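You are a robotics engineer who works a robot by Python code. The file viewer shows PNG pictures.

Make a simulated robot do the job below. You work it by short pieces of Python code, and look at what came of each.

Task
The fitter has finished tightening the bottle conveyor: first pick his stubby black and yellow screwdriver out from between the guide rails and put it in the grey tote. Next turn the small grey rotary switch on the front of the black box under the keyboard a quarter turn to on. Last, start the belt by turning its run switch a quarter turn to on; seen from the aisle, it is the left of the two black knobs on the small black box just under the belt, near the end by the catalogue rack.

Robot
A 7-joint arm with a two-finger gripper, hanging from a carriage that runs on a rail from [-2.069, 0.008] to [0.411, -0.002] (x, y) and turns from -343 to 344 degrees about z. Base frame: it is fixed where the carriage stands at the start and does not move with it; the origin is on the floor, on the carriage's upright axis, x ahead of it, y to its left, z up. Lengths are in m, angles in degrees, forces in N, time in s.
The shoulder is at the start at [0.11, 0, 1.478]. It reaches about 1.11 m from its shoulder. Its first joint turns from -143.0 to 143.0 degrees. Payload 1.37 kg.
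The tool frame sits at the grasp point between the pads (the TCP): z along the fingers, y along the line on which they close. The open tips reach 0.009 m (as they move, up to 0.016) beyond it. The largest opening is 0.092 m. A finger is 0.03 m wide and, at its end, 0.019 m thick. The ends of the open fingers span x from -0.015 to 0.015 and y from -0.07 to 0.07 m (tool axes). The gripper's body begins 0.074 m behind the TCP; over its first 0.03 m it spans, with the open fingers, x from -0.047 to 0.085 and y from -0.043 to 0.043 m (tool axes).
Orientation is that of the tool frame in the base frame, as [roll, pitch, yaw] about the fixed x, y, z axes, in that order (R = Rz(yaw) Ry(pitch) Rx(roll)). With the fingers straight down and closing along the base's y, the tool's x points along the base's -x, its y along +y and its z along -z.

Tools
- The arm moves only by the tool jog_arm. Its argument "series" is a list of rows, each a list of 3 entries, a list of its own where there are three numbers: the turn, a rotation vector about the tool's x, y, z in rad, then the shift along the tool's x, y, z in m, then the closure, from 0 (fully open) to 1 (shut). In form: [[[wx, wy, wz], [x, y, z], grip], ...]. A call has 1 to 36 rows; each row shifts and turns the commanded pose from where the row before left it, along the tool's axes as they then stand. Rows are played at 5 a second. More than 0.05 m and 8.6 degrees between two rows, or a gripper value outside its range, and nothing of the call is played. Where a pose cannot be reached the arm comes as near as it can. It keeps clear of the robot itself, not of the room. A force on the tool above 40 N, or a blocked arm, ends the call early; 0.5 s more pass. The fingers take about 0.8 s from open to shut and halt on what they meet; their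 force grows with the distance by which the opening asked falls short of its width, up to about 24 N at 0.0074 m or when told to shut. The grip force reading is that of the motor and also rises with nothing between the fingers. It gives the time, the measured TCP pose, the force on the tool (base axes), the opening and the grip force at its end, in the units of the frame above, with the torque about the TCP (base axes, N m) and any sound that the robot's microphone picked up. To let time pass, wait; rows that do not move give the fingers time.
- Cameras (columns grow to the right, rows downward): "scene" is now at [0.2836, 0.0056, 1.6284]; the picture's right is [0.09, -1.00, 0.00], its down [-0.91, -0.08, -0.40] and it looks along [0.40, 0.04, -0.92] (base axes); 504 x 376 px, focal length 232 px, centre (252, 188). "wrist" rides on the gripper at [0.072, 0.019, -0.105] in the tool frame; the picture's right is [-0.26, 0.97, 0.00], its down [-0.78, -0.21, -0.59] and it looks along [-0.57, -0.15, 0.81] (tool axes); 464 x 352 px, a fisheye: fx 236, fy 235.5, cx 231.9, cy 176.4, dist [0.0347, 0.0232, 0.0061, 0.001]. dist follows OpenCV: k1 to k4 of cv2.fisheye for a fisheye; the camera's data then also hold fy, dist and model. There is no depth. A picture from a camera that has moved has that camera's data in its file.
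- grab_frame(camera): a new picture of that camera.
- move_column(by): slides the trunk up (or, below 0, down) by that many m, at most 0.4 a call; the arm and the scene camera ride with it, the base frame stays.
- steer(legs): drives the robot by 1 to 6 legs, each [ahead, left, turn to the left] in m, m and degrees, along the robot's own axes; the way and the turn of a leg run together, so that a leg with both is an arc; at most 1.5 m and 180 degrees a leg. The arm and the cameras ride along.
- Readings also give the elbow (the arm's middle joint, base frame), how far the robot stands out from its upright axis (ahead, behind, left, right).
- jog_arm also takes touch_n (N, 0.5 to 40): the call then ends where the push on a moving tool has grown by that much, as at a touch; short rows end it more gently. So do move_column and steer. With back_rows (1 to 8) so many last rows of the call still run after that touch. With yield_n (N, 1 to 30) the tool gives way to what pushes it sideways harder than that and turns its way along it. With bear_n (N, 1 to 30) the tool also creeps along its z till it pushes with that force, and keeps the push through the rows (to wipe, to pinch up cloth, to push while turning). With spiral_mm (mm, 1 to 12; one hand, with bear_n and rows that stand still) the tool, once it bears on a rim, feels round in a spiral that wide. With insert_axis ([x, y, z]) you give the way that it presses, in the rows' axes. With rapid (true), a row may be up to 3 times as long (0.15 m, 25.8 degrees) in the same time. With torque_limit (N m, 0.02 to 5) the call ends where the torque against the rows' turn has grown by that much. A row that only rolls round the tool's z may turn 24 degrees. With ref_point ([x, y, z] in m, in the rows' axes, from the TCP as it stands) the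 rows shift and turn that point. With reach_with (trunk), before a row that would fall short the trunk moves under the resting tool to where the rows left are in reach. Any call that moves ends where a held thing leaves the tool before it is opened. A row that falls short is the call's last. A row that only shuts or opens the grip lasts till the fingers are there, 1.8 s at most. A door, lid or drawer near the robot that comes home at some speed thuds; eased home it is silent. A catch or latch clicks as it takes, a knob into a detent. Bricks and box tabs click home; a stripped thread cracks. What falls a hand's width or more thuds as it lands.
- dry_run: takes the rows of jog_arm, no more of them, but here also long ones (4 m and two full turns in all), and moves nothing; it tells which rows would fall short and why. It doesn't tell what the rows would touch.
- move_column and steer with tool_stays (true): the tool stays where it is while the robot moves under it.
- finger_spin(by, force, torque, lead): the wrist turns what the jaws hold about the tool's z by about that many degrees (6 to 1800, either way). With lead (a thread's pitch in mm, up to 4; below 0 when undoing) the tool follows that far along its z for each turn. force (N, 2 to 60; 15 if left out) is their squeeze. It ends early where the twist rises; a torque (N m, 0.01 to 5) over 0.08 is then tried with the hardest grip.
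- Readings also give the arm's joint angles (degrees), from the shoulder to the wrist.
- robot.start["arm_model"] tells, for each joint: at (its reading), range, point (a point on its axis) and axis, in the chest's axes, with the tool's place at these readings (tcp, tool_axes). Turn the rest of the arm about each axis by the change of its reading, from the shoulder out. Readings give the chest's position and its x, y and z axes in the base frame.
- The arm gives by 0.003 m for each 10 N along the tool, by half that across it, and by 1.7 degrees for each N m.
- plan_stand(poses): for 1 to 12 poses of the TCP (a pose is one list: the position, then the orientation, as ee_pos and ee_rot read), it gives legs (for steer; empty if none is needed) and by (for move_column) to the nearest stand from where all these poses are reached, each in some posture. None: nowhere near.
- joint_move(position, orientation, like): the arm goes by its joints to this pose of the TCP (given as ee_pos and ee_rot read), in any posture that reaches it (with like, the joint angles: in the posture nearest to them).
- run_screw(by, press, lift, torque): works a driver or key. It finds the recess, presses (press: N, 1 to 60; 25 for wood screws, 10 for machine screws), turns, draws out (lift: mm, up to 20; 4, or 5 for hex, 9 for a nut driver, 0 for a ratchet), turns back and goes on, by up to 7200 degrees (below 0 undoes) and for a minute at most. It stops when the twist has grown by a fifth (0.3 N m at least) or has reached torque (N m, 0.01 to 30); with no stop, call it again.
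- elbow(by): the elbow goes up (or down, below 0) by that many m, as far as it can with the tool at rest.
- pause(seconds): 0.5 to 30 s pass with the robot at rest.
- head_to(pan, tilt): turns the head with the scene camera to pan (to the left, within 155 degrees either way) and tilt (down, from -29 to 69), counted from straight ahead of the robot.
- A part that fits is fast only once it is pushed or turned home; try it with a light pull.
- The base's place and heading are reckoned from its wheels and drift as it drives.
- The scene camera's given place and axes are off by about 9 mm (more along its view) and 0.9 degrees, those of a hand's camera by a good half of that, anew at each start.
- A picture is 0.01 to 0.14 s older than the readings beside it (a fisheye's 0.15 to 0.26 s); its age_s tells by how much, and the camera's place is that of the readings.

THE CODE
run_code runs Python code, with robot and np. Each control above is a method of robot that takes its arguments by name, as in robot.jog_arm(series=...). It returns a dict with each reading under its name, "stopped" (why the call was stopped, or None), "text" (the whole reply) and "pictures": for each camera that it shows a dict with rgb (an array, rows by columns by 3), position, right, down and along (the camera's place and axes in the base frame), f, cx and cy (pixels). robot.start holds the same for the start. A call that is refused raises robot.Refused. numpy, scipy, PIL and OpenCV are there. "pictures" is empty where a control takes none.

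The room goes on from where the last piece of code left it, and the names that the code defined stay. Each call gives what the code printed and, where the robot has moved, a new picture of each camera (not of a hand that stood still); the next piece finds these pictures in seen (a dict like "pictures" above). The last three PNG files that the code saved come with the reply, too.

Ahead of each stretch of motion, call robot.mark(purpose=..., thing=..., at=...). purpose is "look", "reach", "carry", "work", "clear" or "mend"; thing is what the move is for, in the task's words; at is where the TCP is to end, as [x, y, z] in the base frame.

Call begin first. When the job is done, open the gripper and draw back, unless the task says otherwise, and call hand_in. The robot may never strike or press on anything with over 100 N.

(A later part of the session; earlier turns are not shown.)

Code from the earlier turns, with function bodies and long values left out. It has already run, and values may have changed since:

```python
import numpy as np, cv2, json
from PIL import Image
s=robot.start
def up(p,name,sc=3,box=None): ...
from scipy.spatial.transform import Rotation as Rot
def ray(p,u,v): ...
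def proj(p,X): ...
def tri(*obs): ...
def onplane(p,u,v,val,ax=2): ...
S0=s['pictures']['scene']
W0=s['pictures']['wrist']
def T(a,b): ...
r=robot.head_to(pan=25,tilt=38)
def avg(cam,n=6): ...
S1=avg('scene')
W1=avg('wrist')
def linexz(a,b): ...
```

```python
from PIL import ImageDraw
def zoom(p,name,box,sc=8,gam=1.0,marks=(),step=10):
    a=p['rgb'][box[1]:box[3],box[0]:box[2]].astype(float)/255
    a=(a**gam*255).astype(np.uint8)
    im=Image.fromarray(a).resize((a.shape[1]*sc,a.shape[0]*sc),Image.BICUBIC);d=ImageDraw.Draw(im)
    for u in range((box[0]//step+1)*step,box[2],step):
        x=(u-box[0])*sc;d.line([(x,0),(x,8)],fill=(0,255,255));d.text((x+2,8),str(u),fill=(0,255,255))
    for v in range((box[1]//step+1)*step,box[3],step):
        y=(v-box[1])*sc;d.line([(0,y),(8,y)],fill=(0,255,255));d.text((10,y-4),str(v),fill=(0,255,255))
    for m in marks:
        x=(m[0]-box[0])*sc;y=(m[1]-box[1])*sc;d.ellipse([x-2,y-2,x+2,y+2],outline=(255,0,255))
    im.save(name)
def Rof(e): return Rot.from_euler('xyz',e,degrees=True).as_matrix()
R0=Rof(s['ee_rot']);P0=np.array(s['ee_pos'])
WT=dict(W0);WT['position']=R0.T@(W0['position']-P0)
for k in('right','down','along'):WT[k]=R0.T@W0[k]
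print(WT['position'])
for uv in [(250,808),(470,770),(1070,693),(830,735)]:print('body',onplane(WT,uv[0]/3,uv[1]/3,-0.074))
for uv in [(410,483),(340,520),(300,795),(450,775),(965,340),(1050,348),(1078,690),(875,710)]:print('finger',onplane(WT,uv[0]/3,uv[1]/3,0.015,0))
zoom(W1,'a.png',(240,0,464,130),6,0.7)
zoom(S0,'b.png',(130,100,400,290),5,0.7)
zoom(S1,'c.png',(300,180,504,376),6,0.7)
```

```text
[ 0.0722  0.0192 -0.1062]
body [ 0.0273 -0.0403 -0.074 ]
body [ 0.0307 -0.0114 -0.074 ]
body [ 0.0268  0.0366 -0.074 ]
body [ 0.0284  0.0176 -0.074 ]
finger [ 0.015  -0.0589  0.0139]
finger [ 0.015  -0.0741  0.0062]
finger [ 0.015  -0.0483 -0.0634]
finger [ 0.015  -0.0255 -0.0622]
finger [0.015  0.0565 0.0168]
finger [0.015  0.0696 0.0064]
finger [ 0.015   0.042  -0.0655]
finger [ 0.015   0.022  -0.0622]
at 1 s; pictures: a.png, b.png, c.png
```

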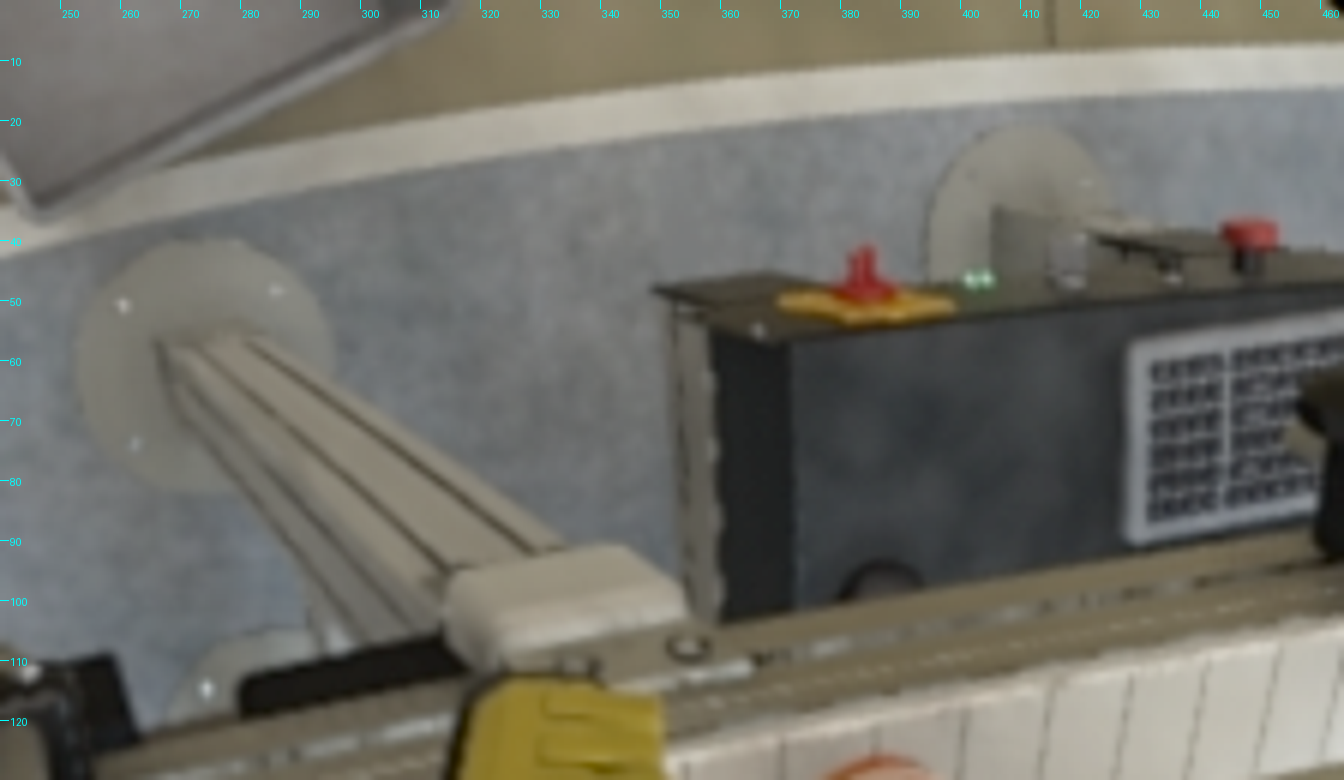

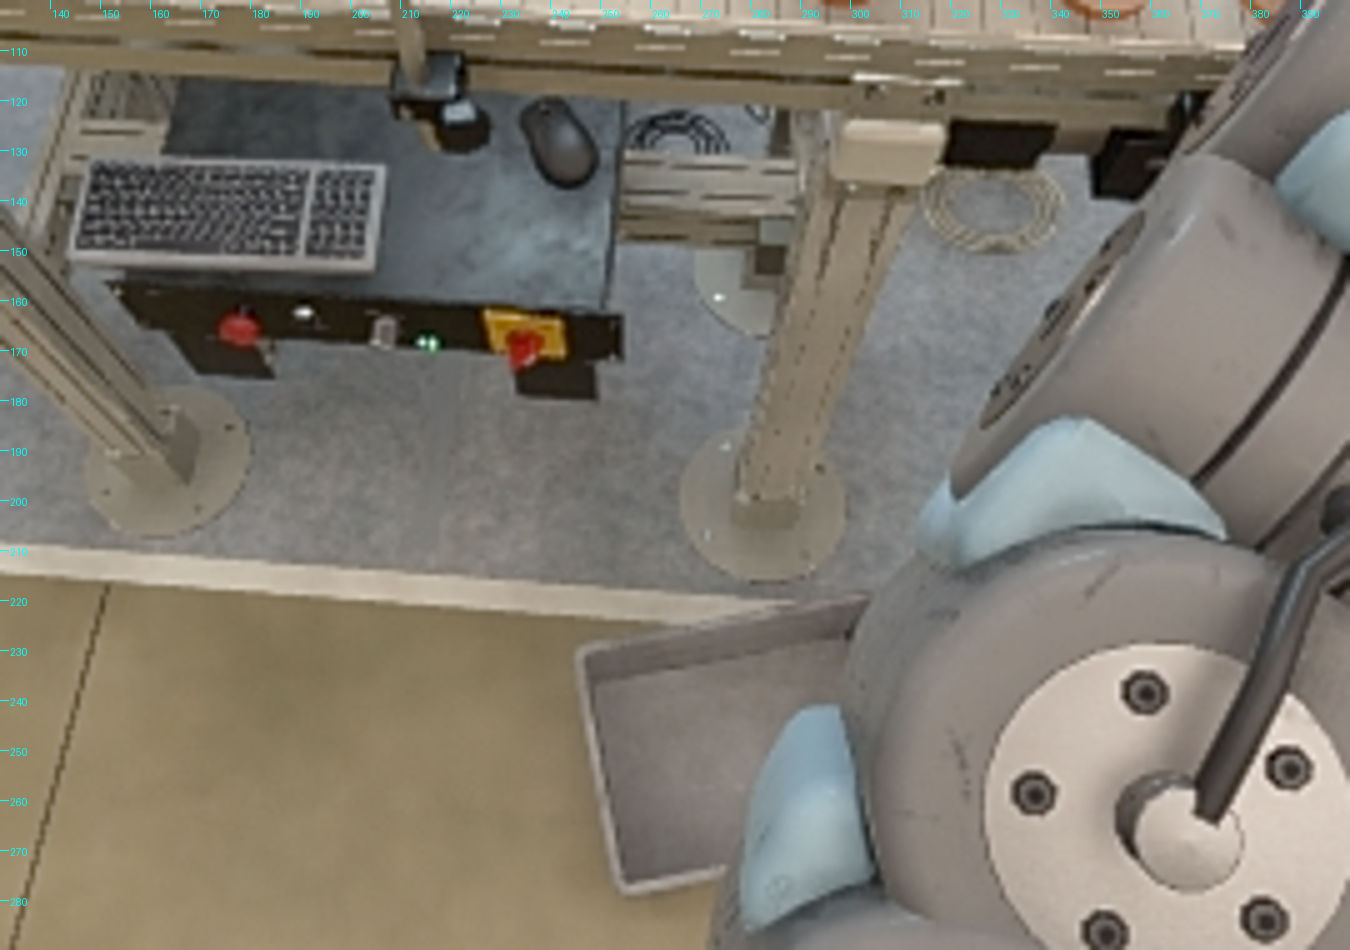

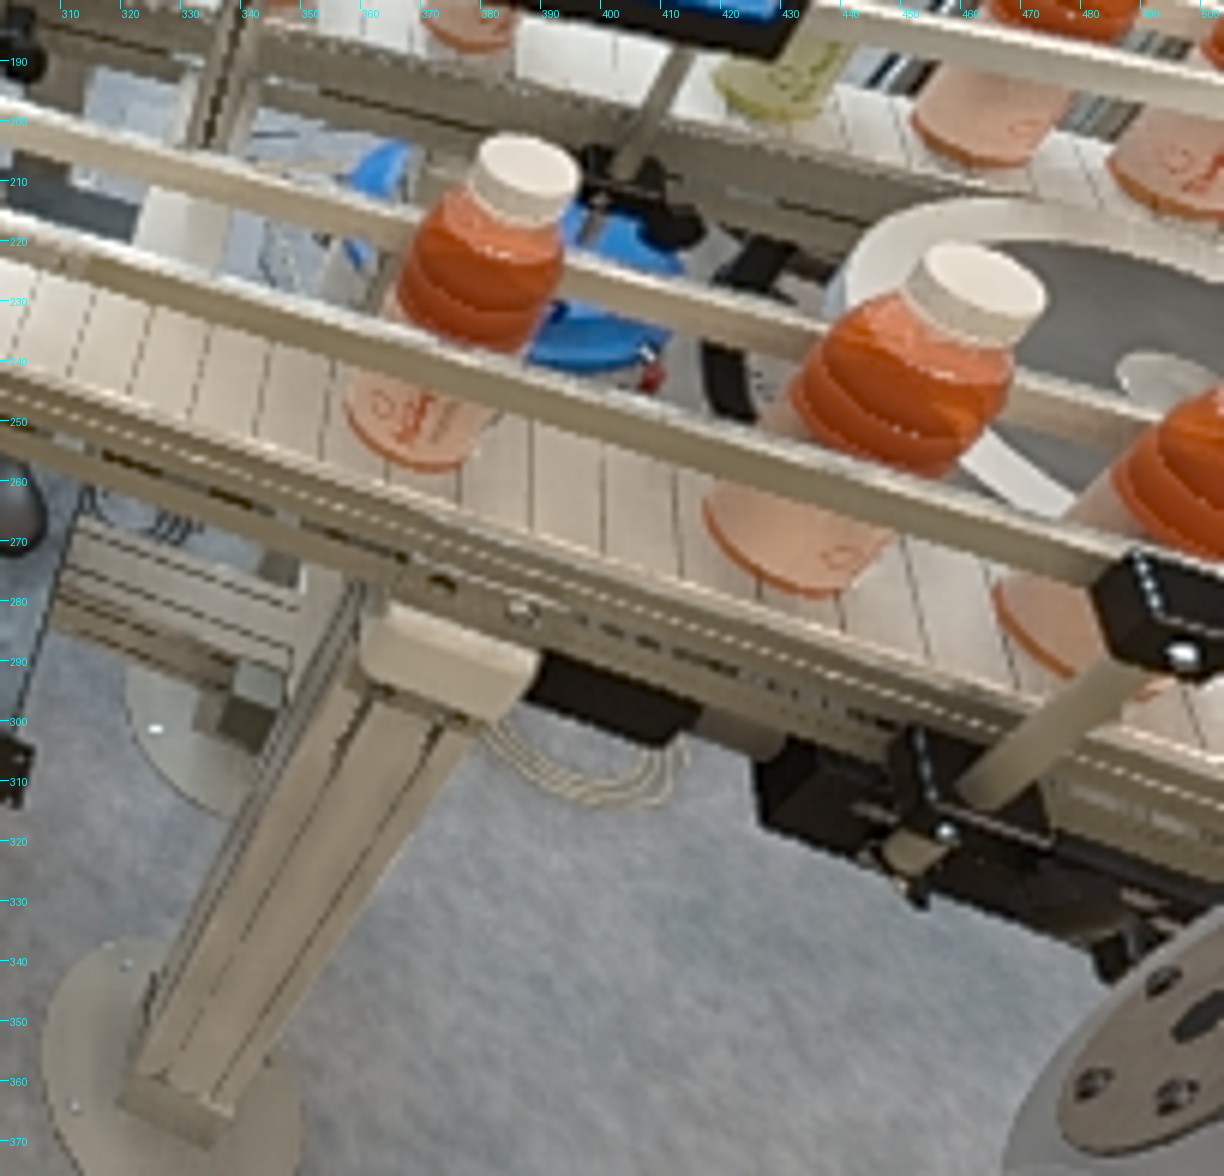

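```python
from scipy.optimize import least_squares
PIC={'S0':S0,'S1':S1,'W1':W1}
OBS={
'cap1':{'S0':(310.1,37.9),'W1':(448.1,209.1),'S1':(388.0,208.0)},
'led':{'S0':(215.5,168.5),'W1':(403.2,46.5),'S1':(262.5,295.4)},
'fb1':{'S0':(291,211),'W1':(260.5,50.8)},
'fb2':{'S0':(271.4,207),'W1':(286.2,48.3),'S1':(312.7,364.3)},
'fb3':{'S0':(294,193.6),'W1':(262.5,74),'S1':(344.7,356.7)},
'fb4':{'S0':(273.7,159.4),'W1':(274.5,114.7),'S1':(326,301.5)},
'kb':{'S0':(207.2,133),'W1':(429.2,90.8),'S1':(265.1,256.2)},
'estop':{'S0':(177.8,165.8),'W1':(448.5,39),'S1':(227.2,280.4)},
'lb1':{'S0':(305.2,118.6),'W1':(354.8,108.2),'S1':(373.7,277.2)},
'lb2':{'S0':(317,119.2),'W1':(336.5,111.3),'S1':(387.2,281.8)},
'pb':{'W1':(366.4,55),'S1':(303.1,306.3)},
'grey':{'S0':(206.9,166.6),'W1':(418,43),'S1':(254.9,290.6)},
}
CAL=np.zeros(12)
def cal(p,c=None):
    c=CAL if c is None else c
    e=c[6:12] if p.get('model')=='fisheye' else c[:6]
    M=np.array([p['right'],p['down'],p['along']]).T
    q=dict(p);q['position']=p['position']+M@e[:3];M2=M@Rot.from_rotvec(e[3:]).as_matrix()
    q['right'],q['down'],q['along']=M2.T;return q
def BA(verbose=True):
    global CAL,PTS
    names=list(OBS);X0=[tri(*[(PIC[k],*uv) for k,uv in OBS[n].items()])[0] for n in names]
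    sig=np.array([.005,.005,.008,.009,.009,.009,.003,.003,.005,.006,.006,.006])
    def f(x):
        C={k:cal(p,x[:12]) for k,p in PIC.items()};res=list(x[:12]/sig)
        for i,n in enumerate(names):
            X=x[12+3*i:15+3*i]
            for k,uv in OBS[n].items(): res+=list((proj(C[k],X)-uv)/0.5)
            if n.startswith('fb'): res.append((X[2]-0.018)/0.008)
        return np.array(res)
    o=least_squares(f,np.r_[CAL,np.ravel(X0)],loss='soft_l1',x_scale=0.01)
    CAL=o.x[:12];PTS={n:o.x[12+3*i:15+3*i] for i,n in enumerate(names)}
    print('cal',CAL,o.cost)
    if verbose:
      for n in names: print(n,PTS[n],{k:tuple((proj(cal(PIC[k]),PTS[n])-uv).round(1).tolist()) for k,uv in OBS[n].items()})
BA()
cS,cW=cal(S0),cal(W1)
def L(a,b): return linexz((cS,270+a[0]/8,20+a[1]/8),(cW,304+b[0]/8,80+b[1]/8))
print('belt near edge',L((330,685),(500,345)))
print('near rail bottom front',L((400,533),(450,560)))
print('near rail top front',L((400,475),(450,660)))
print('near rail top back',L((400,450),(450,697)))
print('far rail bottom front',L((450,363),(480,905)))
print('far rail top front',L((450,305),(480,995)))
print('far rail top back',L((450,282),(480,1028)))
```

```text
cal [-0.0031  0.006   0.0141  0.0017 -0.0087  0.0171  0.0005  0.0064 -0.0052
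  0.0055 -0.0008  0.0023] 54.13941848284618
cap1 [ 0.8944 -0.0916  1.2108] {'S0': (0.0, 0.6), 'W1': (0.0, 0.1), 'S1': (0.1, -0.3)}
led [0.8046 0.241  0.6202] {'S0': (0.0, -0.0), 'W1': (0.1, 0.2), 'S1': (-0.0, 0.2)}
fb1 [ 0.8161 -0.2069  0.018 ] {'S0': (-0.2, -0.2), 'W1': (-0.2, -0.1)}
fb2 [ 0.8336 -0.0656  0.0217] {'S0': (-0.1, -0.0), 'W1': (-0.3, 0.1), 'S1': (-0.2, 0.0)}
fb3 [ 0.9483 -0.2278  0.022 ] {'S0': (-0.1, 0.1), 'W1': (-0.4, 0.1), 'S1': (-0.2, -0.1)}
fb4 [ 1.2478 -0.073  -0.0027] {'S0': (0.5, -0.2), 'W1': (21.0, -0.8), 'S1': (0.6, -0.1)}
kb [0.9412 0.2851 0.7168] {'S0': (-0.1, -0.3), 'W1': (-0.2, -0.2), 'S1': (0.1, -0.1)}
estop [0.7844 0.4099 0.6616] {'S0': (0.1, 0.1), 'W1': (0.1, 0.1), 'S1': (-0.1, -0.0)}
lb1 [ 0.8427 -0.1261  0.9639] {'S0': (0.0, -0.2), 'W1': (-0.1, -0.1), 'S1': (-0.1, 0.0)}
lb2 [ 0.8417 -0.1658  0.9647] {'S0': (-0.3, -0.1), 'W1': (0.0, 0.1), 'S1': (0.1, 0.3)}
pb [0.805  0.0601 0.6767] {'W1': (-0.0, -0.0), 'S1': (-0.0, -0.1)}
grey [0.7901 0.2724 0.6614] {'S0': (0.2, 0.0), 'W1': (0.2, 0.3), 'S1': (-0.1, 0.5)}
belt near edge (array([ 0.8514, -0.1356,  1.017 ]), array([ 0.8514, -0.128 ,  1.017 ]))
near rail bottom front (array([ 0.8478, -0.1434,  1.0993]), array([ 0.8478, -0.1812,  1.0993]))
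near rail top front (array([ 0.8558, -0.139 ,  1.118 ]), array([ 0.8558, -0.1897,  1.118 ]))
near rail top back (array([ 0.8542, -0.1359,  1.13  ]), array([ 0.8542, -0.1955,  1.13  ]))
far rail bottom front (array([ 0.931 , -0.1643,  1.1054]), array([ 0.931 , -0.1718,  1.1054]))
far rail top front (array([ 0.9311, -0.1577,  1.1295]), array([ 0.9311, -0.1826,  1.1295]))
far rail top back (array([ 0.9243, -0.1534,  1.1436]), array([ 0.9243, -0.1896,  1.1436]))
at 1 s; pictures: none, as the robot has not moved
```

```python
del OBS['fb4'];BA(False)
cS,cW=cal(S0),cal(W1)
print(onplane(cS,482/3,256/3,1.034),onplane(cal(S1),722/3,627/3,1.034))
from scipy.spatial.transform import Slerp
from scipy.interpolate import PchipInterpolator
last=r
def cur(): return np.array(last['ee_pos']),Rof(last['ee_rot'])
def Rxz(x,z):
    z=np.array(z,float);z/=np.linalg.norm(z);x=np.array(x,float);x-=z*(x@z);x/=np.linalg.norm(x);return np.array([x,np.cross(z,x),z]).T
def eul(R): return Rot.from_matrix(R).as_euler('xyz',degrees=True)
GRIP=0.0
def mkrows(wps,step=0.035,astep=6.5,start=None,ease=True,nmin=1):
    p,R=start if start else cur()
    Ps=[p]+[np.array(w[0],float) for w in wps];Rs=[R]+[w[1] for w in wps];Gs=[GRIP]+[w[2] for w in wps]
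    c=[0]
    for i in range(1,len(Ps)):
        c.append(c[-1]+max(np.linalg.norm(Ps[i]-Ps[i-1])/step,np.degrees(Rot.from_matrix(Rs[i-1].T@Rs[i]).magnitude())/astep,1e-3))
    c=np.array(c);n=max(int(np.ceil(c[-1])),nmin)
    w=np.ones(n)
    if ease and n>=3: w=np.r_[0.35,0.7,np.ones(n-2),0.7,0.35]
    t=np.clip(np.cumsum(w)/w.sum()*c[-1],0,c[-1])
    PP=PchipInterpolator(c,np.array(Ps))(t);RR=Slerp(c,Rot.from_matrix(np.array(Rs)))(t).as_matrix();GG=np.interp(t,c,Gs)
    rows=[]
    for q,Q,g in zip(PP,RR,GG):
        rows.append([Rot.from_matrix(R.T@Q).as_rotvec().tolist(),(R.T@(q-p)).tolist(),float(np.clip(g,0,1))]);p,R=q,Q
    return rows
def play(rows,**kw):
    global last,GRIP
    last=robot.jog_arm(series=rows,**kw);GRIP=rows[-1][2];print(last['text']);return last
RD=Rxz([0,-1,0],[0,0,-1])
Rm=Slerp([0,1],Rot.from_matrix([cur()[1],RD]))(0.55).as_matrix()
rows=mkrows([([0.76,0.05,1.27],Rm,0.15),([0.86,0.385,1.23],RD,0.4)])
print(len(rows));d=robot.dry_run(series=rows);print(d)
rows2=mkrows([([0.76,0.05,1.27],Rm,0.15),([0.86,0.385,1.23],RD,0.4),([0.895,0.385,1.17],RD,0.4),([0.895,0.385,1.04],RD,0.4)],step=0.045)
print(robot.dry_run(series=rows2)['text'])
```

```text
cal [-0.0024  0.0056  0.0143  0.0013 -0.0093  0.0172  0.0006  0.0059 -0.0057
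  0.0042 -0.0035  0.0036] 8.383794739409838
[0.893  0.3754 1.034 ] [0.8915 0.3734 1.034 ]
24
{'stopped': None, 'text': 'would fall short: row 1, 2, 3, 4, 6, 14, 15, 16, 17, 18, 19, 20, 21, 22, 23, 24 (row 1: joint 2, 6 at its end (1 is at the shoulder); short by 0.007 m and 1.0 degrees; no clear posture reaches the last pose from here; it does with the tool turned by [21.0, -21.0, 0.0] degrees about the base axes; with reach_with the robot looks for a place from which the rows are in reach)', 'would fall short': 'row 1, 2, 3, 4, 6, 14, 15, 16, 17, 18, 19, 20, 21, 22, 23, 24 (row 1: joint 2, 6 at its end (1 is at the shoulder); short by 0.007 m and 1.0 degrees; no clear posture reaches the last pose from here; it does with the tool turned by [21.0, -21.0, 0.0] degrees about the base axes; with reach_with the robot looks for a place from which the rows are in reach)', 'pictures': {}}
would fall short: row 1, 2, 3, 4, 5, 6, 7, 8, 9, 10, 11, 12, 13, 14, 15, 16, 17, 18, 19, 20, 21, 22, 23 (row 1: joint 2, 6 at its end (1 is at the shoulder); short by 0.007 m and 1.0 degrees; no clear posture reaches the last pose from here; with reach_with the robot looks for a place from which the rows are in reach)
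at 1 s; pictures: scene, wrist
```

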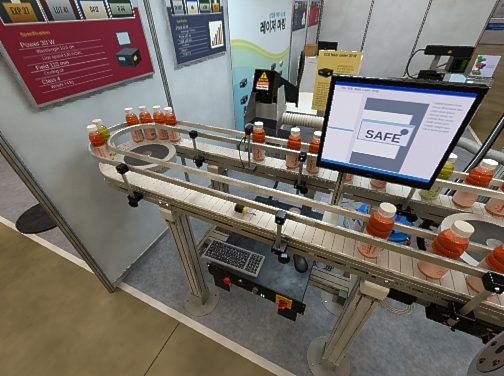

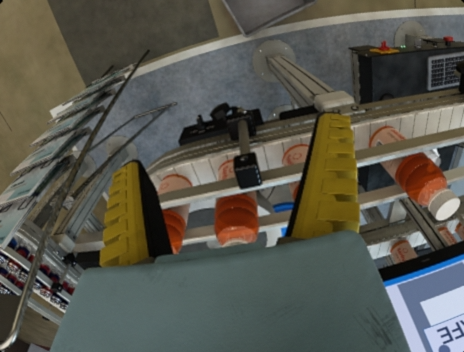

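```python
LL=0.0682
def rx(a,t):
    return Rot.from_rotvec(np.array(a,float)*np.radians(t)).as_matrix()
def FK(q,chest=(0,0,1.393),hd=0):
    R=rx([0,0,1],hd);p=np.array(chest,float)+R@[0.11,0,0.085];pts=[p]
    R=R@rx([0,0,-1],q[0])
    seq=[(0.085,[0,-1,0],q[1])]+[(LL,[0,-1,0],q[1])]*2+[(LL,[-1,0,0],q[2])]*2+[(LL,[0,-1,0],q[3])]*4+[(LL,[0,0,-1],q[4]),(0.0605,[0,-1,0],q[5])]+[(LL,[0,-1,0],q[5])]*2+[(0.06,[0,0,-1],q[6]),(0.153,[0,0,1],0)]
    for l,a,t in seq:
        p=p-R[:,2]*l;pts.append(p);R=R@rx(a,t)
    return np.array(pts),R@np.diag([-1,1,-1])
am=s['arm_model'];pts,R=FK(am['at'],(0,0,0));print(pts[[3,5,9,10,13,14,15]]-np.array(am['point'][1:]+[am['tcp']]),R)
RNG=np.array(am['range'])
def IK(P,R,chest,hd,q0,w=0.002):
    mid=RNG.mean(1);half=(RNG[:,1]-RNG[:,0])/2
    def f(q):
        pts,Q=FK(q,chest,hd)
        return np.r_[(pts[-1]-P),0.3*Rot.from_matrix(Q.T@R).as_rotvec(),w*((q-mid)/half)**3,w*0.3*(q-q0)/half]
    o=least_squares(f,np.clip(q0,RNG[:,0]+.01,RNG[:,1]-.01),bounds=(RNG[:,0],RNG[:,1]),max_nfev=60)
    return o.x,np.linalg.norm(o.fun[:6])
print(robot.plan_stand(poses=[[0.893,0.375,z,*eul(RD)] for z in(1.04,1.12,1.22)])['text'])
for cx in(0.1,0.2,0.3,0.4):
  for cz in (1.393,1.5):
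    for z in (1.04,1.22):
        q,e=IK(np.array([0.893,0.375,z]),RD,(cx,0,cz),0,np.array([-30,30,0,0,0,-30,-60.]));print(cx,cz,z,q.round(0),round(e,4))
c1=cal(S1)
print('monitor',tri((c1,1112/3,525/3),(cS,868/3,14/3),(cW,1278/3,780/3)))
for uv in [(950,497),(1298,570),(1467,258),(1000,228)]: print(onplane(c1,uv[0]/3,uv[1]/3,1.04,0))
```

```text
[[ 0.0001  0.     -0.0001]
 [ 0.     -0.     -0.0001]
 [ 0.0001 -0.0001 -0.0001]
 [ 0.0002 -0.0001 -0.0002]
 [-0.0001  0.0001 -0.0004]
 [-0.0002  0.0001 -0.0004]
 [-0.0002  0.     -0.0004]] [[-1.      0.     -0.0005]
 [ 0.      1.     -0.0001]
 [ 0.0005 -0.0001 -1.    ]]
legs: [[0.2287, -0.0009, 0.0]]
by: 0.0
0.1 1.393 1.04 [-29.  31.   0.   1.  -0. -30. -61.] 0.0381
0.1 1.393 1.22 [-29.  36.  -0.   1.   0. -35. -61.] 0.0462
0.1 1.5 1.04 [-29.  28.  -0.   0.  -0. -27. -61.] 0.0496
0.1 1.5 1.22 [-29.  33.  -0.   1.   0. -32. -61.] 0.0373
0.2 1.393 1.04 [ -1.  31. -22.   1.   2. -32. -46.] 0.0
0.2 1.393 1.22 [ -7.  36. -16.   3.  11. -39. -47.] 0.0
0.2 1.5 1.04 [ -9.  28. -16.  -0.  -3. -28. -49.] 0.0
0.2 1.5 1.22 [ -1.  33. -22.   2.   6. -35. -45.] 0.0
0.3 1.393 1.04 [ 14.  37. -36.  -4.  21. -28. -36.] 0.015
0.3 1.393 1.22 [ 19.  37. -35.   6.  23. -39. -29.] 0.0069
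0.3 1.5 1.04 [ 13.  33. -36.  -6.  10. -23. -35.] 0.0002
0.3 1.5 1.22 [ 16.  30. -36.   6.  -0. -39. -34.] 0.0124
0.4 1.393 1.04 [  8.  37. -36.  -4.  23. -30. -30.] 0.071
0.4 1.393 1.22 [ 16.  37. -36.   5.  28. -39. -23.] 0.0657
0.4 1.5 1.04 [  1.  37. -36. -11.  26. -20. -35.] 0.0462
0.4 1.5 1.22 [ 12.  33. -36.   4.  13. -39. -25.] 0.0697
monitor (array([ 1.0902, -0.042 ,  1.182 ]), [0.0033, 0.0034, 0.0019])
[1.04   0.1361 1.2057]
[ 1.04   -0.2155  1.2059]
[ 1.04   -0.2069  1.5039]
[1.04   0.1348 1.4997]
at 1 s; pictures: scene, wrist
```

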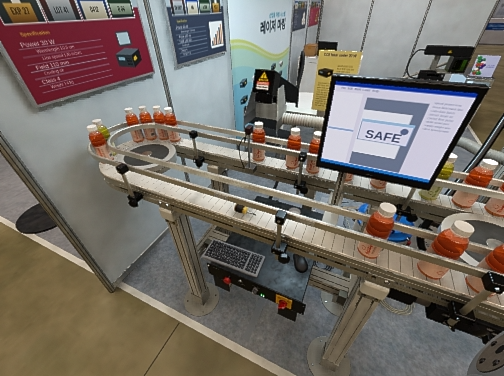

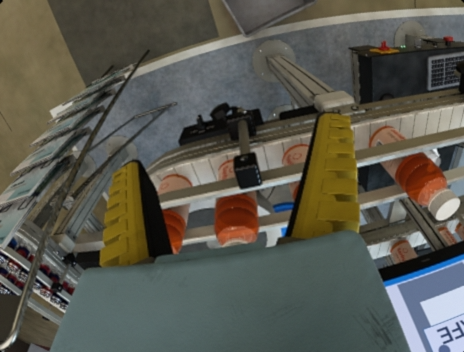

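```python
def Rside(psi,p):
    psi,p=np.radians([psi,p]);return Rxz([0,0,1],[np.cos(psi)*np.cos(p),-np.sin(psi)*np.cos(p),-np.sin(p)])
RG=Rside(35,15);G=np.array([0.89,0.377,1.039])
rng=np.random.default_rng(0)
def IKs(P,R,chest,hd=0,n=10):
    out=[]
    for i in range(n):
        q,e=IK(np.array(P,float),R,chest,hd,rng.uniform(RNG[:,0]*.7,RNG[:,1]*.7))
        q,e=IK(np.array(P,float),R,chest,hd,q)
        if e<1e-3 and not any(np.abs(q-o).max()<25 for o in out): out.append(q)
    return [o.round(0) for o in out]
for cx in(-0.1,0,0.05,0.1,0.15,0.2):
    print(cx)
    for P in (G,G-0.08*RG[:,2],G-0.16*RG[:,2],G+[-0.12,0,0.02]):
        print('  ',P,IKs(P,RG,(cx,0,1.393),n=6))
```

```text
-0.1
   [0.89  0.377 1.039] []
   [0.8267 0.4213 1.0597] []
   [0.7634 0.4656 1.0804] []
   [0.77  0.377 1.059] []
0
   [0.89  0.377 1.039] []
   [0.8267 0.4213 1.0597] []
   [0.7634 0.4656 1.0804] []
   [0.77  0.377 1.059] [array([-54.,  24.,   1.,   1., 105.,  28., 100.]), array([129., -24.,   1.,  -2., 104., -28., -81.]), array([-57.,  25.,   3.,   0., -75., -27., -78.])]
0.05
   [0.89  0.377 1.039] []
   [0.8267 0.4213 1.0597] []
   [0.7634 0.4656 1.0804] []
   [0.77  0.377 1.059] [array([-83.,  23.,  18.,   2., -64., -27., -84.]), array([104., -21., -14.,  -6., 117., -29., -90.]), array([103., -21., -14.,  -6., -63.,  29.,  90.])]
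0.1
   [0.89  0.377 1.039] []
   [0.8267 0.4213 1.0597] []
   [0.7634 0.4656 1.0804] [array([-60.,  27.,  -3.,  -1., 106.,  32., 106.]), array([-60.,  27.,  -3.,  -1., -74., -32., -73.])]
   [0.77  0.377 1.059] [array([-23.,  32., -27., -10., -61., -32., -52.]), array([-47.,  17., -10.,  12., -88., -32., -99.])]
0.15
   [0.89  0.377 1.039] [array([115., -22.,  -7.,  -4., 110., -28., -84.]), array([-70.,  23.,  10.,   2., -69., -27., -80.]), array([-59.,  21.,   3.,   5., 108.,  29.,  94.])]
   [0.8267 0.4213 1.0597] [array([-83.,  24.,  15.,   1., -67., -29., -79.]), array([-63.,  21.,   1.,   7., 106.,  32.,  90.])]
   [0.7634 0.4656 1.0804] [array([-89.,  25.,  14.,   1., 113.,  31., 101.]), array([-89.,  25.,  14.,   0., -68., -31., -78.])]
   [0.77  0.377 1.059] [array([ -48.,   15.,  -13.,   14.,  -96.,  -33., -102.]), array([ 71., -15., -30.,  -8., -39.,  32.,  88.]), array([ 68., -17., -31.,  -6., 140., -31., -90.]), array([-113.,   26.,   32.,   -4.,  -68.,  -25.,  -72.])]
0.2
   [0.89  0.377 1.039] [array([ 94., -19., -18.,  -6., 123., -29., -88.]), array([-44.,  18., -10.,  10.,  92.,  32.,  87.]), array([-88.,  20.,  19.,   5., -57., -28., -86.])]
   [0.8267 0.4213 1.0597] [array([-72.,  18.,   4.,  11., -72., -34., -96.]), array([ 86., -20., -19.,  -6., -57.,  32.,  91.]), array([-54.,  18.,  -9.,  11.,  93.,  34.,  85.]), array([-100.,   23.,   22.,    1.,  -61.,  -29.,  -80.])]
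   [0.7634 0.4656 1.0804] [array([-104.,   26.,   21.,   -1.,  -65.,  -31.,  -77.]), array([-68.,  19.,  -4.,  10.,  99.,  37.,  86.])]
   [0.77  0.377 1.059] [array([-46.,  13., -19.,  15.,  73.,  34.,  77.]), array([ -49.,   13.,  -16.,   16., -104.,  -34., -104.]), array([ 54., -13., -36.,  -6., 153., -34., -89.])]
at 1 s; pictures: none, as the robot has not moved
```

```python
P1=G-0.14*RG[:,2]-[0.18,0,0]
q0=np.array(last['joint angles']);q1,e=IK(P1,RG,(0,0,1.393),0,np.array([-90,24,16,1,-65,-30,-78.]));print(q1,e,P1)
def jpath(q0,q1,chest,hd,n=8,g0=0,g1=0):
    w=[]
    for t in np.linspace(0,1,n+1)[1:]:
        pts,R=FK(q0+(q1-q0)*t,chest,hd);w.append((pts[-1],R,g0+(g1-g0)*t))
    return w
q0c=np.clip(q0,RNG[:,0]+.5,RNG[:,1]-.5)
w=jpath(q0c,q1,(0,0,1.393),0)
for a in w:print(a[0],a[1][:,2])
w[-1]=(P1,RG,0)
rows=mkrows(w,step=0.045,astep=7.5);print(len(rows),max(np.linalg.norm(x[1]) for x in rows));print(robot.dry_run(series=rows)['text'])
```

```text
[-97.7817  25.1522  19.15    -0.1075 -65.4604 -30.0928 -77.7111] 8.329763912886942e-06 [0.5992 0.4546 1.0752]
[ 0.7684 -0.2426  1.1871] [-0.0918 -0.1187 -0.9887]
[ 0.7897 -0.1361  1.1451] [-0.13   -0.2627 -0.9561]
[ 0.7928 -0.031   1.1115] [-0.1068 -0.425  -0.8989]
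[0.7807 0.0709 1.087 ] [-0.0134 -0.5786 -0.8155]
[0.7558 0.1697 1.0717] [ 0.1465 -0.6924 -0.7064]
[0.7185 0.2664 1.0655] [ 0.3554 -0.7377 -0.5741]
[0.6673 0.3616 1.0671] [ 0.5831 -0.6937 -0.4228]
[0.5992 0.4546 1.0752] [ 0.7912 -0.554  -0.2588]
24 0.04477579650267597
every row is in reach
at 1 s; pictures: scene, wrist
```

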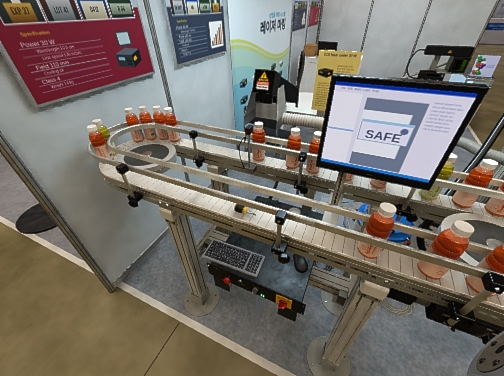

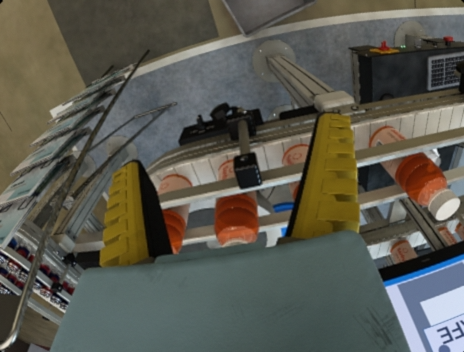

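```python
GP=np.array([[x,y,0.012] for x in(-.015,.015) for y in(-.07,.07)]+[[x,y,z] for x in(-.047,.09) for y in(-.043,.043) for z in(-.074,-.14)])
def body(q,chest,hd):
    pts,R=FK(q,chest,hd);return pts,pts[-1]+GP@R.T,R
def bez(q0,qa,qb,q1,t): return (1-t)**3*q0+3*t*(1-t)**2*qa+3*t*t*(1-t)*qb+t**3*q1
def optpath(q0,q1,chest,hd,viol,n=12):
    ts=np.linspace(0,1,n+1)
    def f(x):
        res=[];prev=None
        for t in ts:
            pts,g,R=body(bez(q0,x[:7],x[7:],q1,t),chest,hd)
            res+=list(3*viol(pts[1:-1],0.055))+list(3*viol(g,0.0))
            if prev: res+=list(pts[-1]-prev[0])+list(0.25*Rot.from_matrix(prev[1].T@R).as_rotvec())
            prev=(pts[-1],R)
        return np.r_[res,0.0004*(x-x0)]
    x0=np.r_[q0+(q1-q0)/3,q0+(q1-q0)*2/3]
    lo,hi=np.r_[RNG[:,0],RNG[:,0]]+1,np.r_[RNG[:,1],RNG[:,1]]-1
    o=least_squares(f,np.clip(x0,lo+.01,hi-.01),bounds=(lo,hi),max_nfev=25)
    return [bez(q0,o.x[:7],o.x[7:],q1,t) for t in ts[1:]]
def viol1(X,rad): return np.maximum(0,np.minimum(X[:,0]+rad-0.765,1.24-(X[:,2]-rad)))
qs=optpath(q0c,q1,(0,0,1.393),0,viol1)
w=[]
for q in qs:
    pts,g,R=body(q,(0,0,1.393),0);w.append((pts[-1],R,0));print(q.round(0),pts[-1],R[:,2],g[g[:,0].argmax()],pts[:-1,0].max().round(3))
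w[-1]=(P1,RG,0)
rows=mkrows(w,step=0.045,astep=7.5);print(len(rows),max(np.linalg.norm(x[1]) for x in rows));print(robot.dry_run(series=rows)['text'])
```

```text
[ -3.  36.  14.   2. -22. -38. -41.] [ 0.7356 -0.2899  1.2323] [-0.0919 -0.1643 -0.9821] [ 0.8002 -0.304   1.3712] 0.755
[-20.  36.  19.   3. -33. -38. -46.] [ 0.7337 -0.2221  1.2223] [-0.1624 -0.2974 -0.9409] [ 0.8126 -0.2104  1.3537] 0.768
[-35.  35.  23.   3. -41. -38. -51.] [ 0.7255 -0.1509  1.2115] [-0.2008 -0.4273 -0.8815] [ 0.8135 -0.1125  1.3316] 0.768
[-49.  33.  26.   3. -47. -38. -55.] [ 0.7149 -0.08    1.2023] [-0.1943 -0.5533 -0.81  ] [ 0.8043 -0.0144  1.3089] 0.756
[-61.  32.  28.   3. -51. -38. -58.] [ 0.7039 -0.0102  1.1944] [-0.1408 -0.6659 -0.7326] [0.7864 0.0813 1.2865] 0.734
[-71.  31.  29.   3. -54. -37. -61.] [0.6929 0.0588 1.186 ] [-0.0469 -0.7548 -0.6543] [0.761  0.173  1.2633] 0.703
[-80.  30.  29.   3. -55. -36. -64.] [0.6813 0.127  1.1752] [ 0.0766 -0.8126 -0.5777] [0.7521 0.1133 1.1831] 0.67
[-87.  28.  29.   3. -56. -36. -67.] [0.6682 0.1943 1.1607] [ 0.2179 -0.8356 -0.5043] [0.7406 0.1955 1.1662] 0.635
[-92.  27.  27.   2. -57. -35. -69.] [0.6534 0.2602 1.1421] [ 0.3669 -0.8224 -0.4347] [0.7241 0.2763 1.1437] 0.597
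[-96.  26.  25.   2. -59. -33. -72.] [0.6367 0.3245 1.12  ] [ 0.5159 -0.7727 -0.37  ] [0.7031 0.342  1.1436] 0.558
[-97.  25.  23.   1. -61. -32. -75.] [0.6187 0.3884 1.0965] [ 0.6592 -0.6846 -0.311 ] [0.6804 0.422  1.1147] 0.518
[-98.  25.  19.  -0. -65. -30. -78.] [0.5992 0.4546 1.0752] [ 0.7912 -0.554  -0.2588] [0.6521 0.503  1.0866] 0.478
23 0.04384194730766433
every row is in reach
at 1 s; pictures: scene, wrist
```

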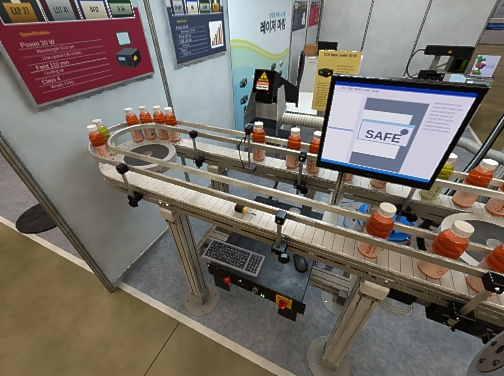

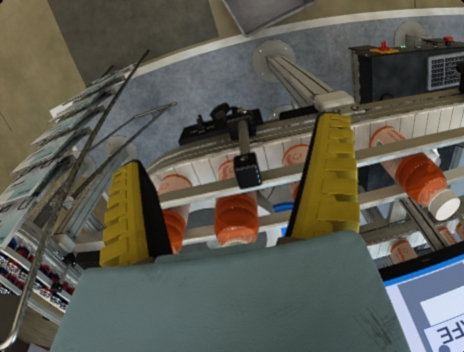

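```python
robot.mark(purpose="reach",thing="stubby black and yellow screwdriver",at=G.tolist())
play(rows)
S2=avg('scene');W2=avg('wrist');PIC['S2']=S2;PIC['W2']=W2
up(S2,'a.png');up(W2,'b.png')
```

```text
clock: 6.4
ee_pos: [0.6016, 0.4543, 1.0755]
ee_rot: [-179.4, -75.3, -35.7]
force: [0.9, 0.2, -0.4]
ft_torque: [-0.01, -0.04, 0.02]
gripper_width: 0.0917
finger_force: 0.0
joint angles: [-96.1, 27.2, 18.5, -2.9, -69.8, -29.3, -71.3]
elbow: [0.2462, 0.4458, 1.2241]
joints allow a turn about the tool's z of: [260.0, -120.0]
trunk travel left (down, up): [-0.31, 0.271]
robot x, y, heading: [-0.0026, -0.0008, -0.1]
stands out: [0.65, 0.14, 0.638, 0.1]
chest position: [0.0005, -0.0001, 1.3948]
chest axes: [[1.0, -0.0001, 0.0001], [0.0001, 1.0, 0.0], [-0.0001, 0.0, 1.0]]
head pan, tilt: [24.9, 38.1]
at 6 s; pictures: scene, wrist, a.png, b.png
```

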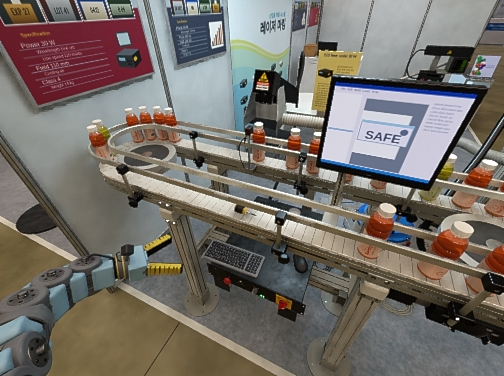

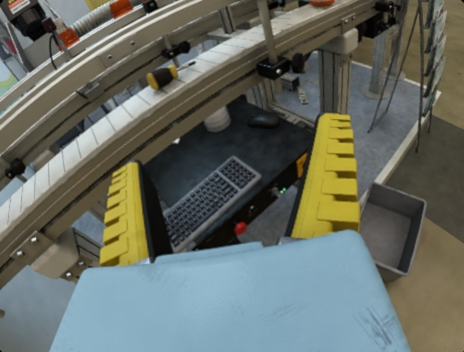

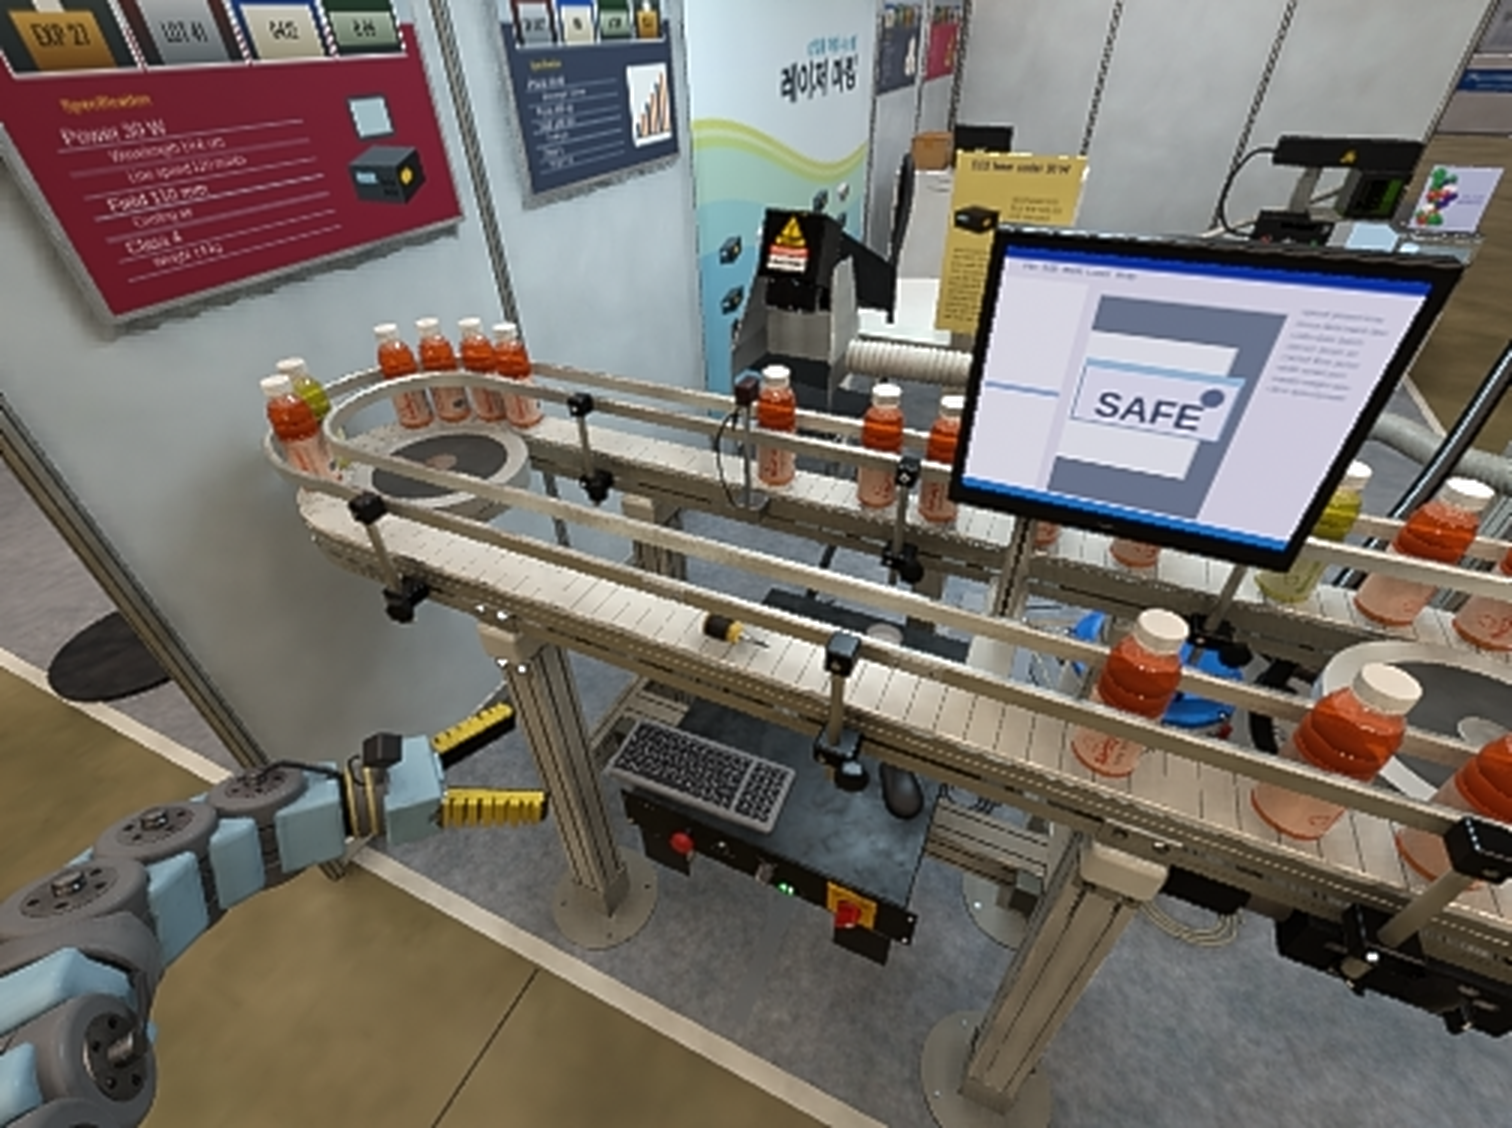

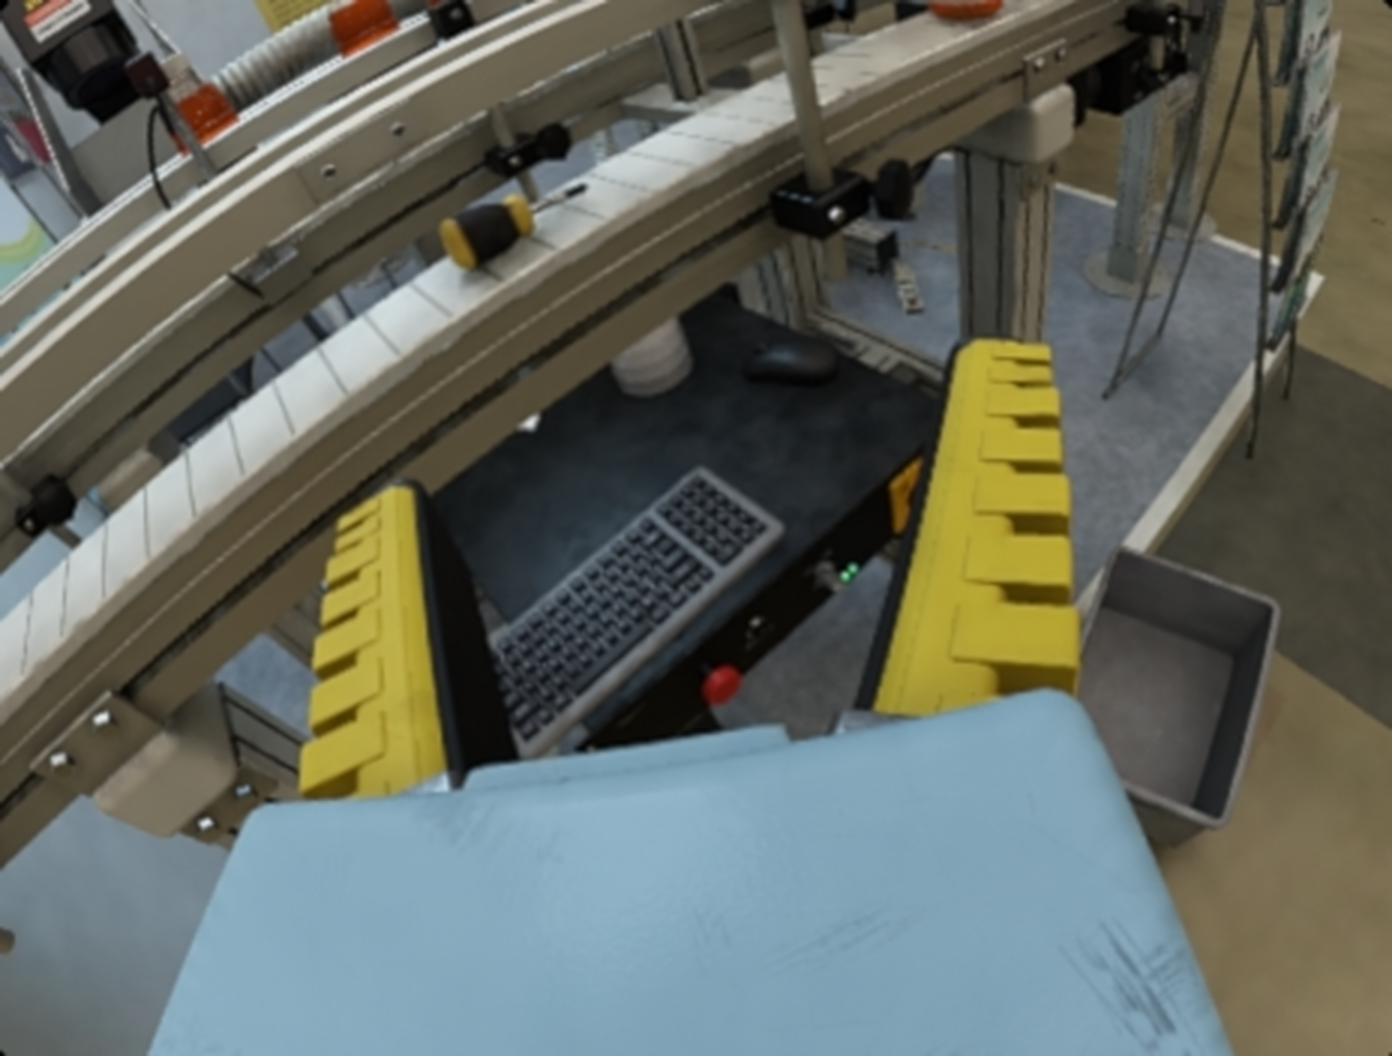

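```python
zoom(W2,'a.png',(90,20,300,130),6,0.8)
zoom(W2,'b.png',(220,140,440,290),6,0.7)
zoom(S2,'c.png',(100,190,300,310),7,0.8)
```

```text
at 6 s; pictures: a.png, b.png, c.png
```

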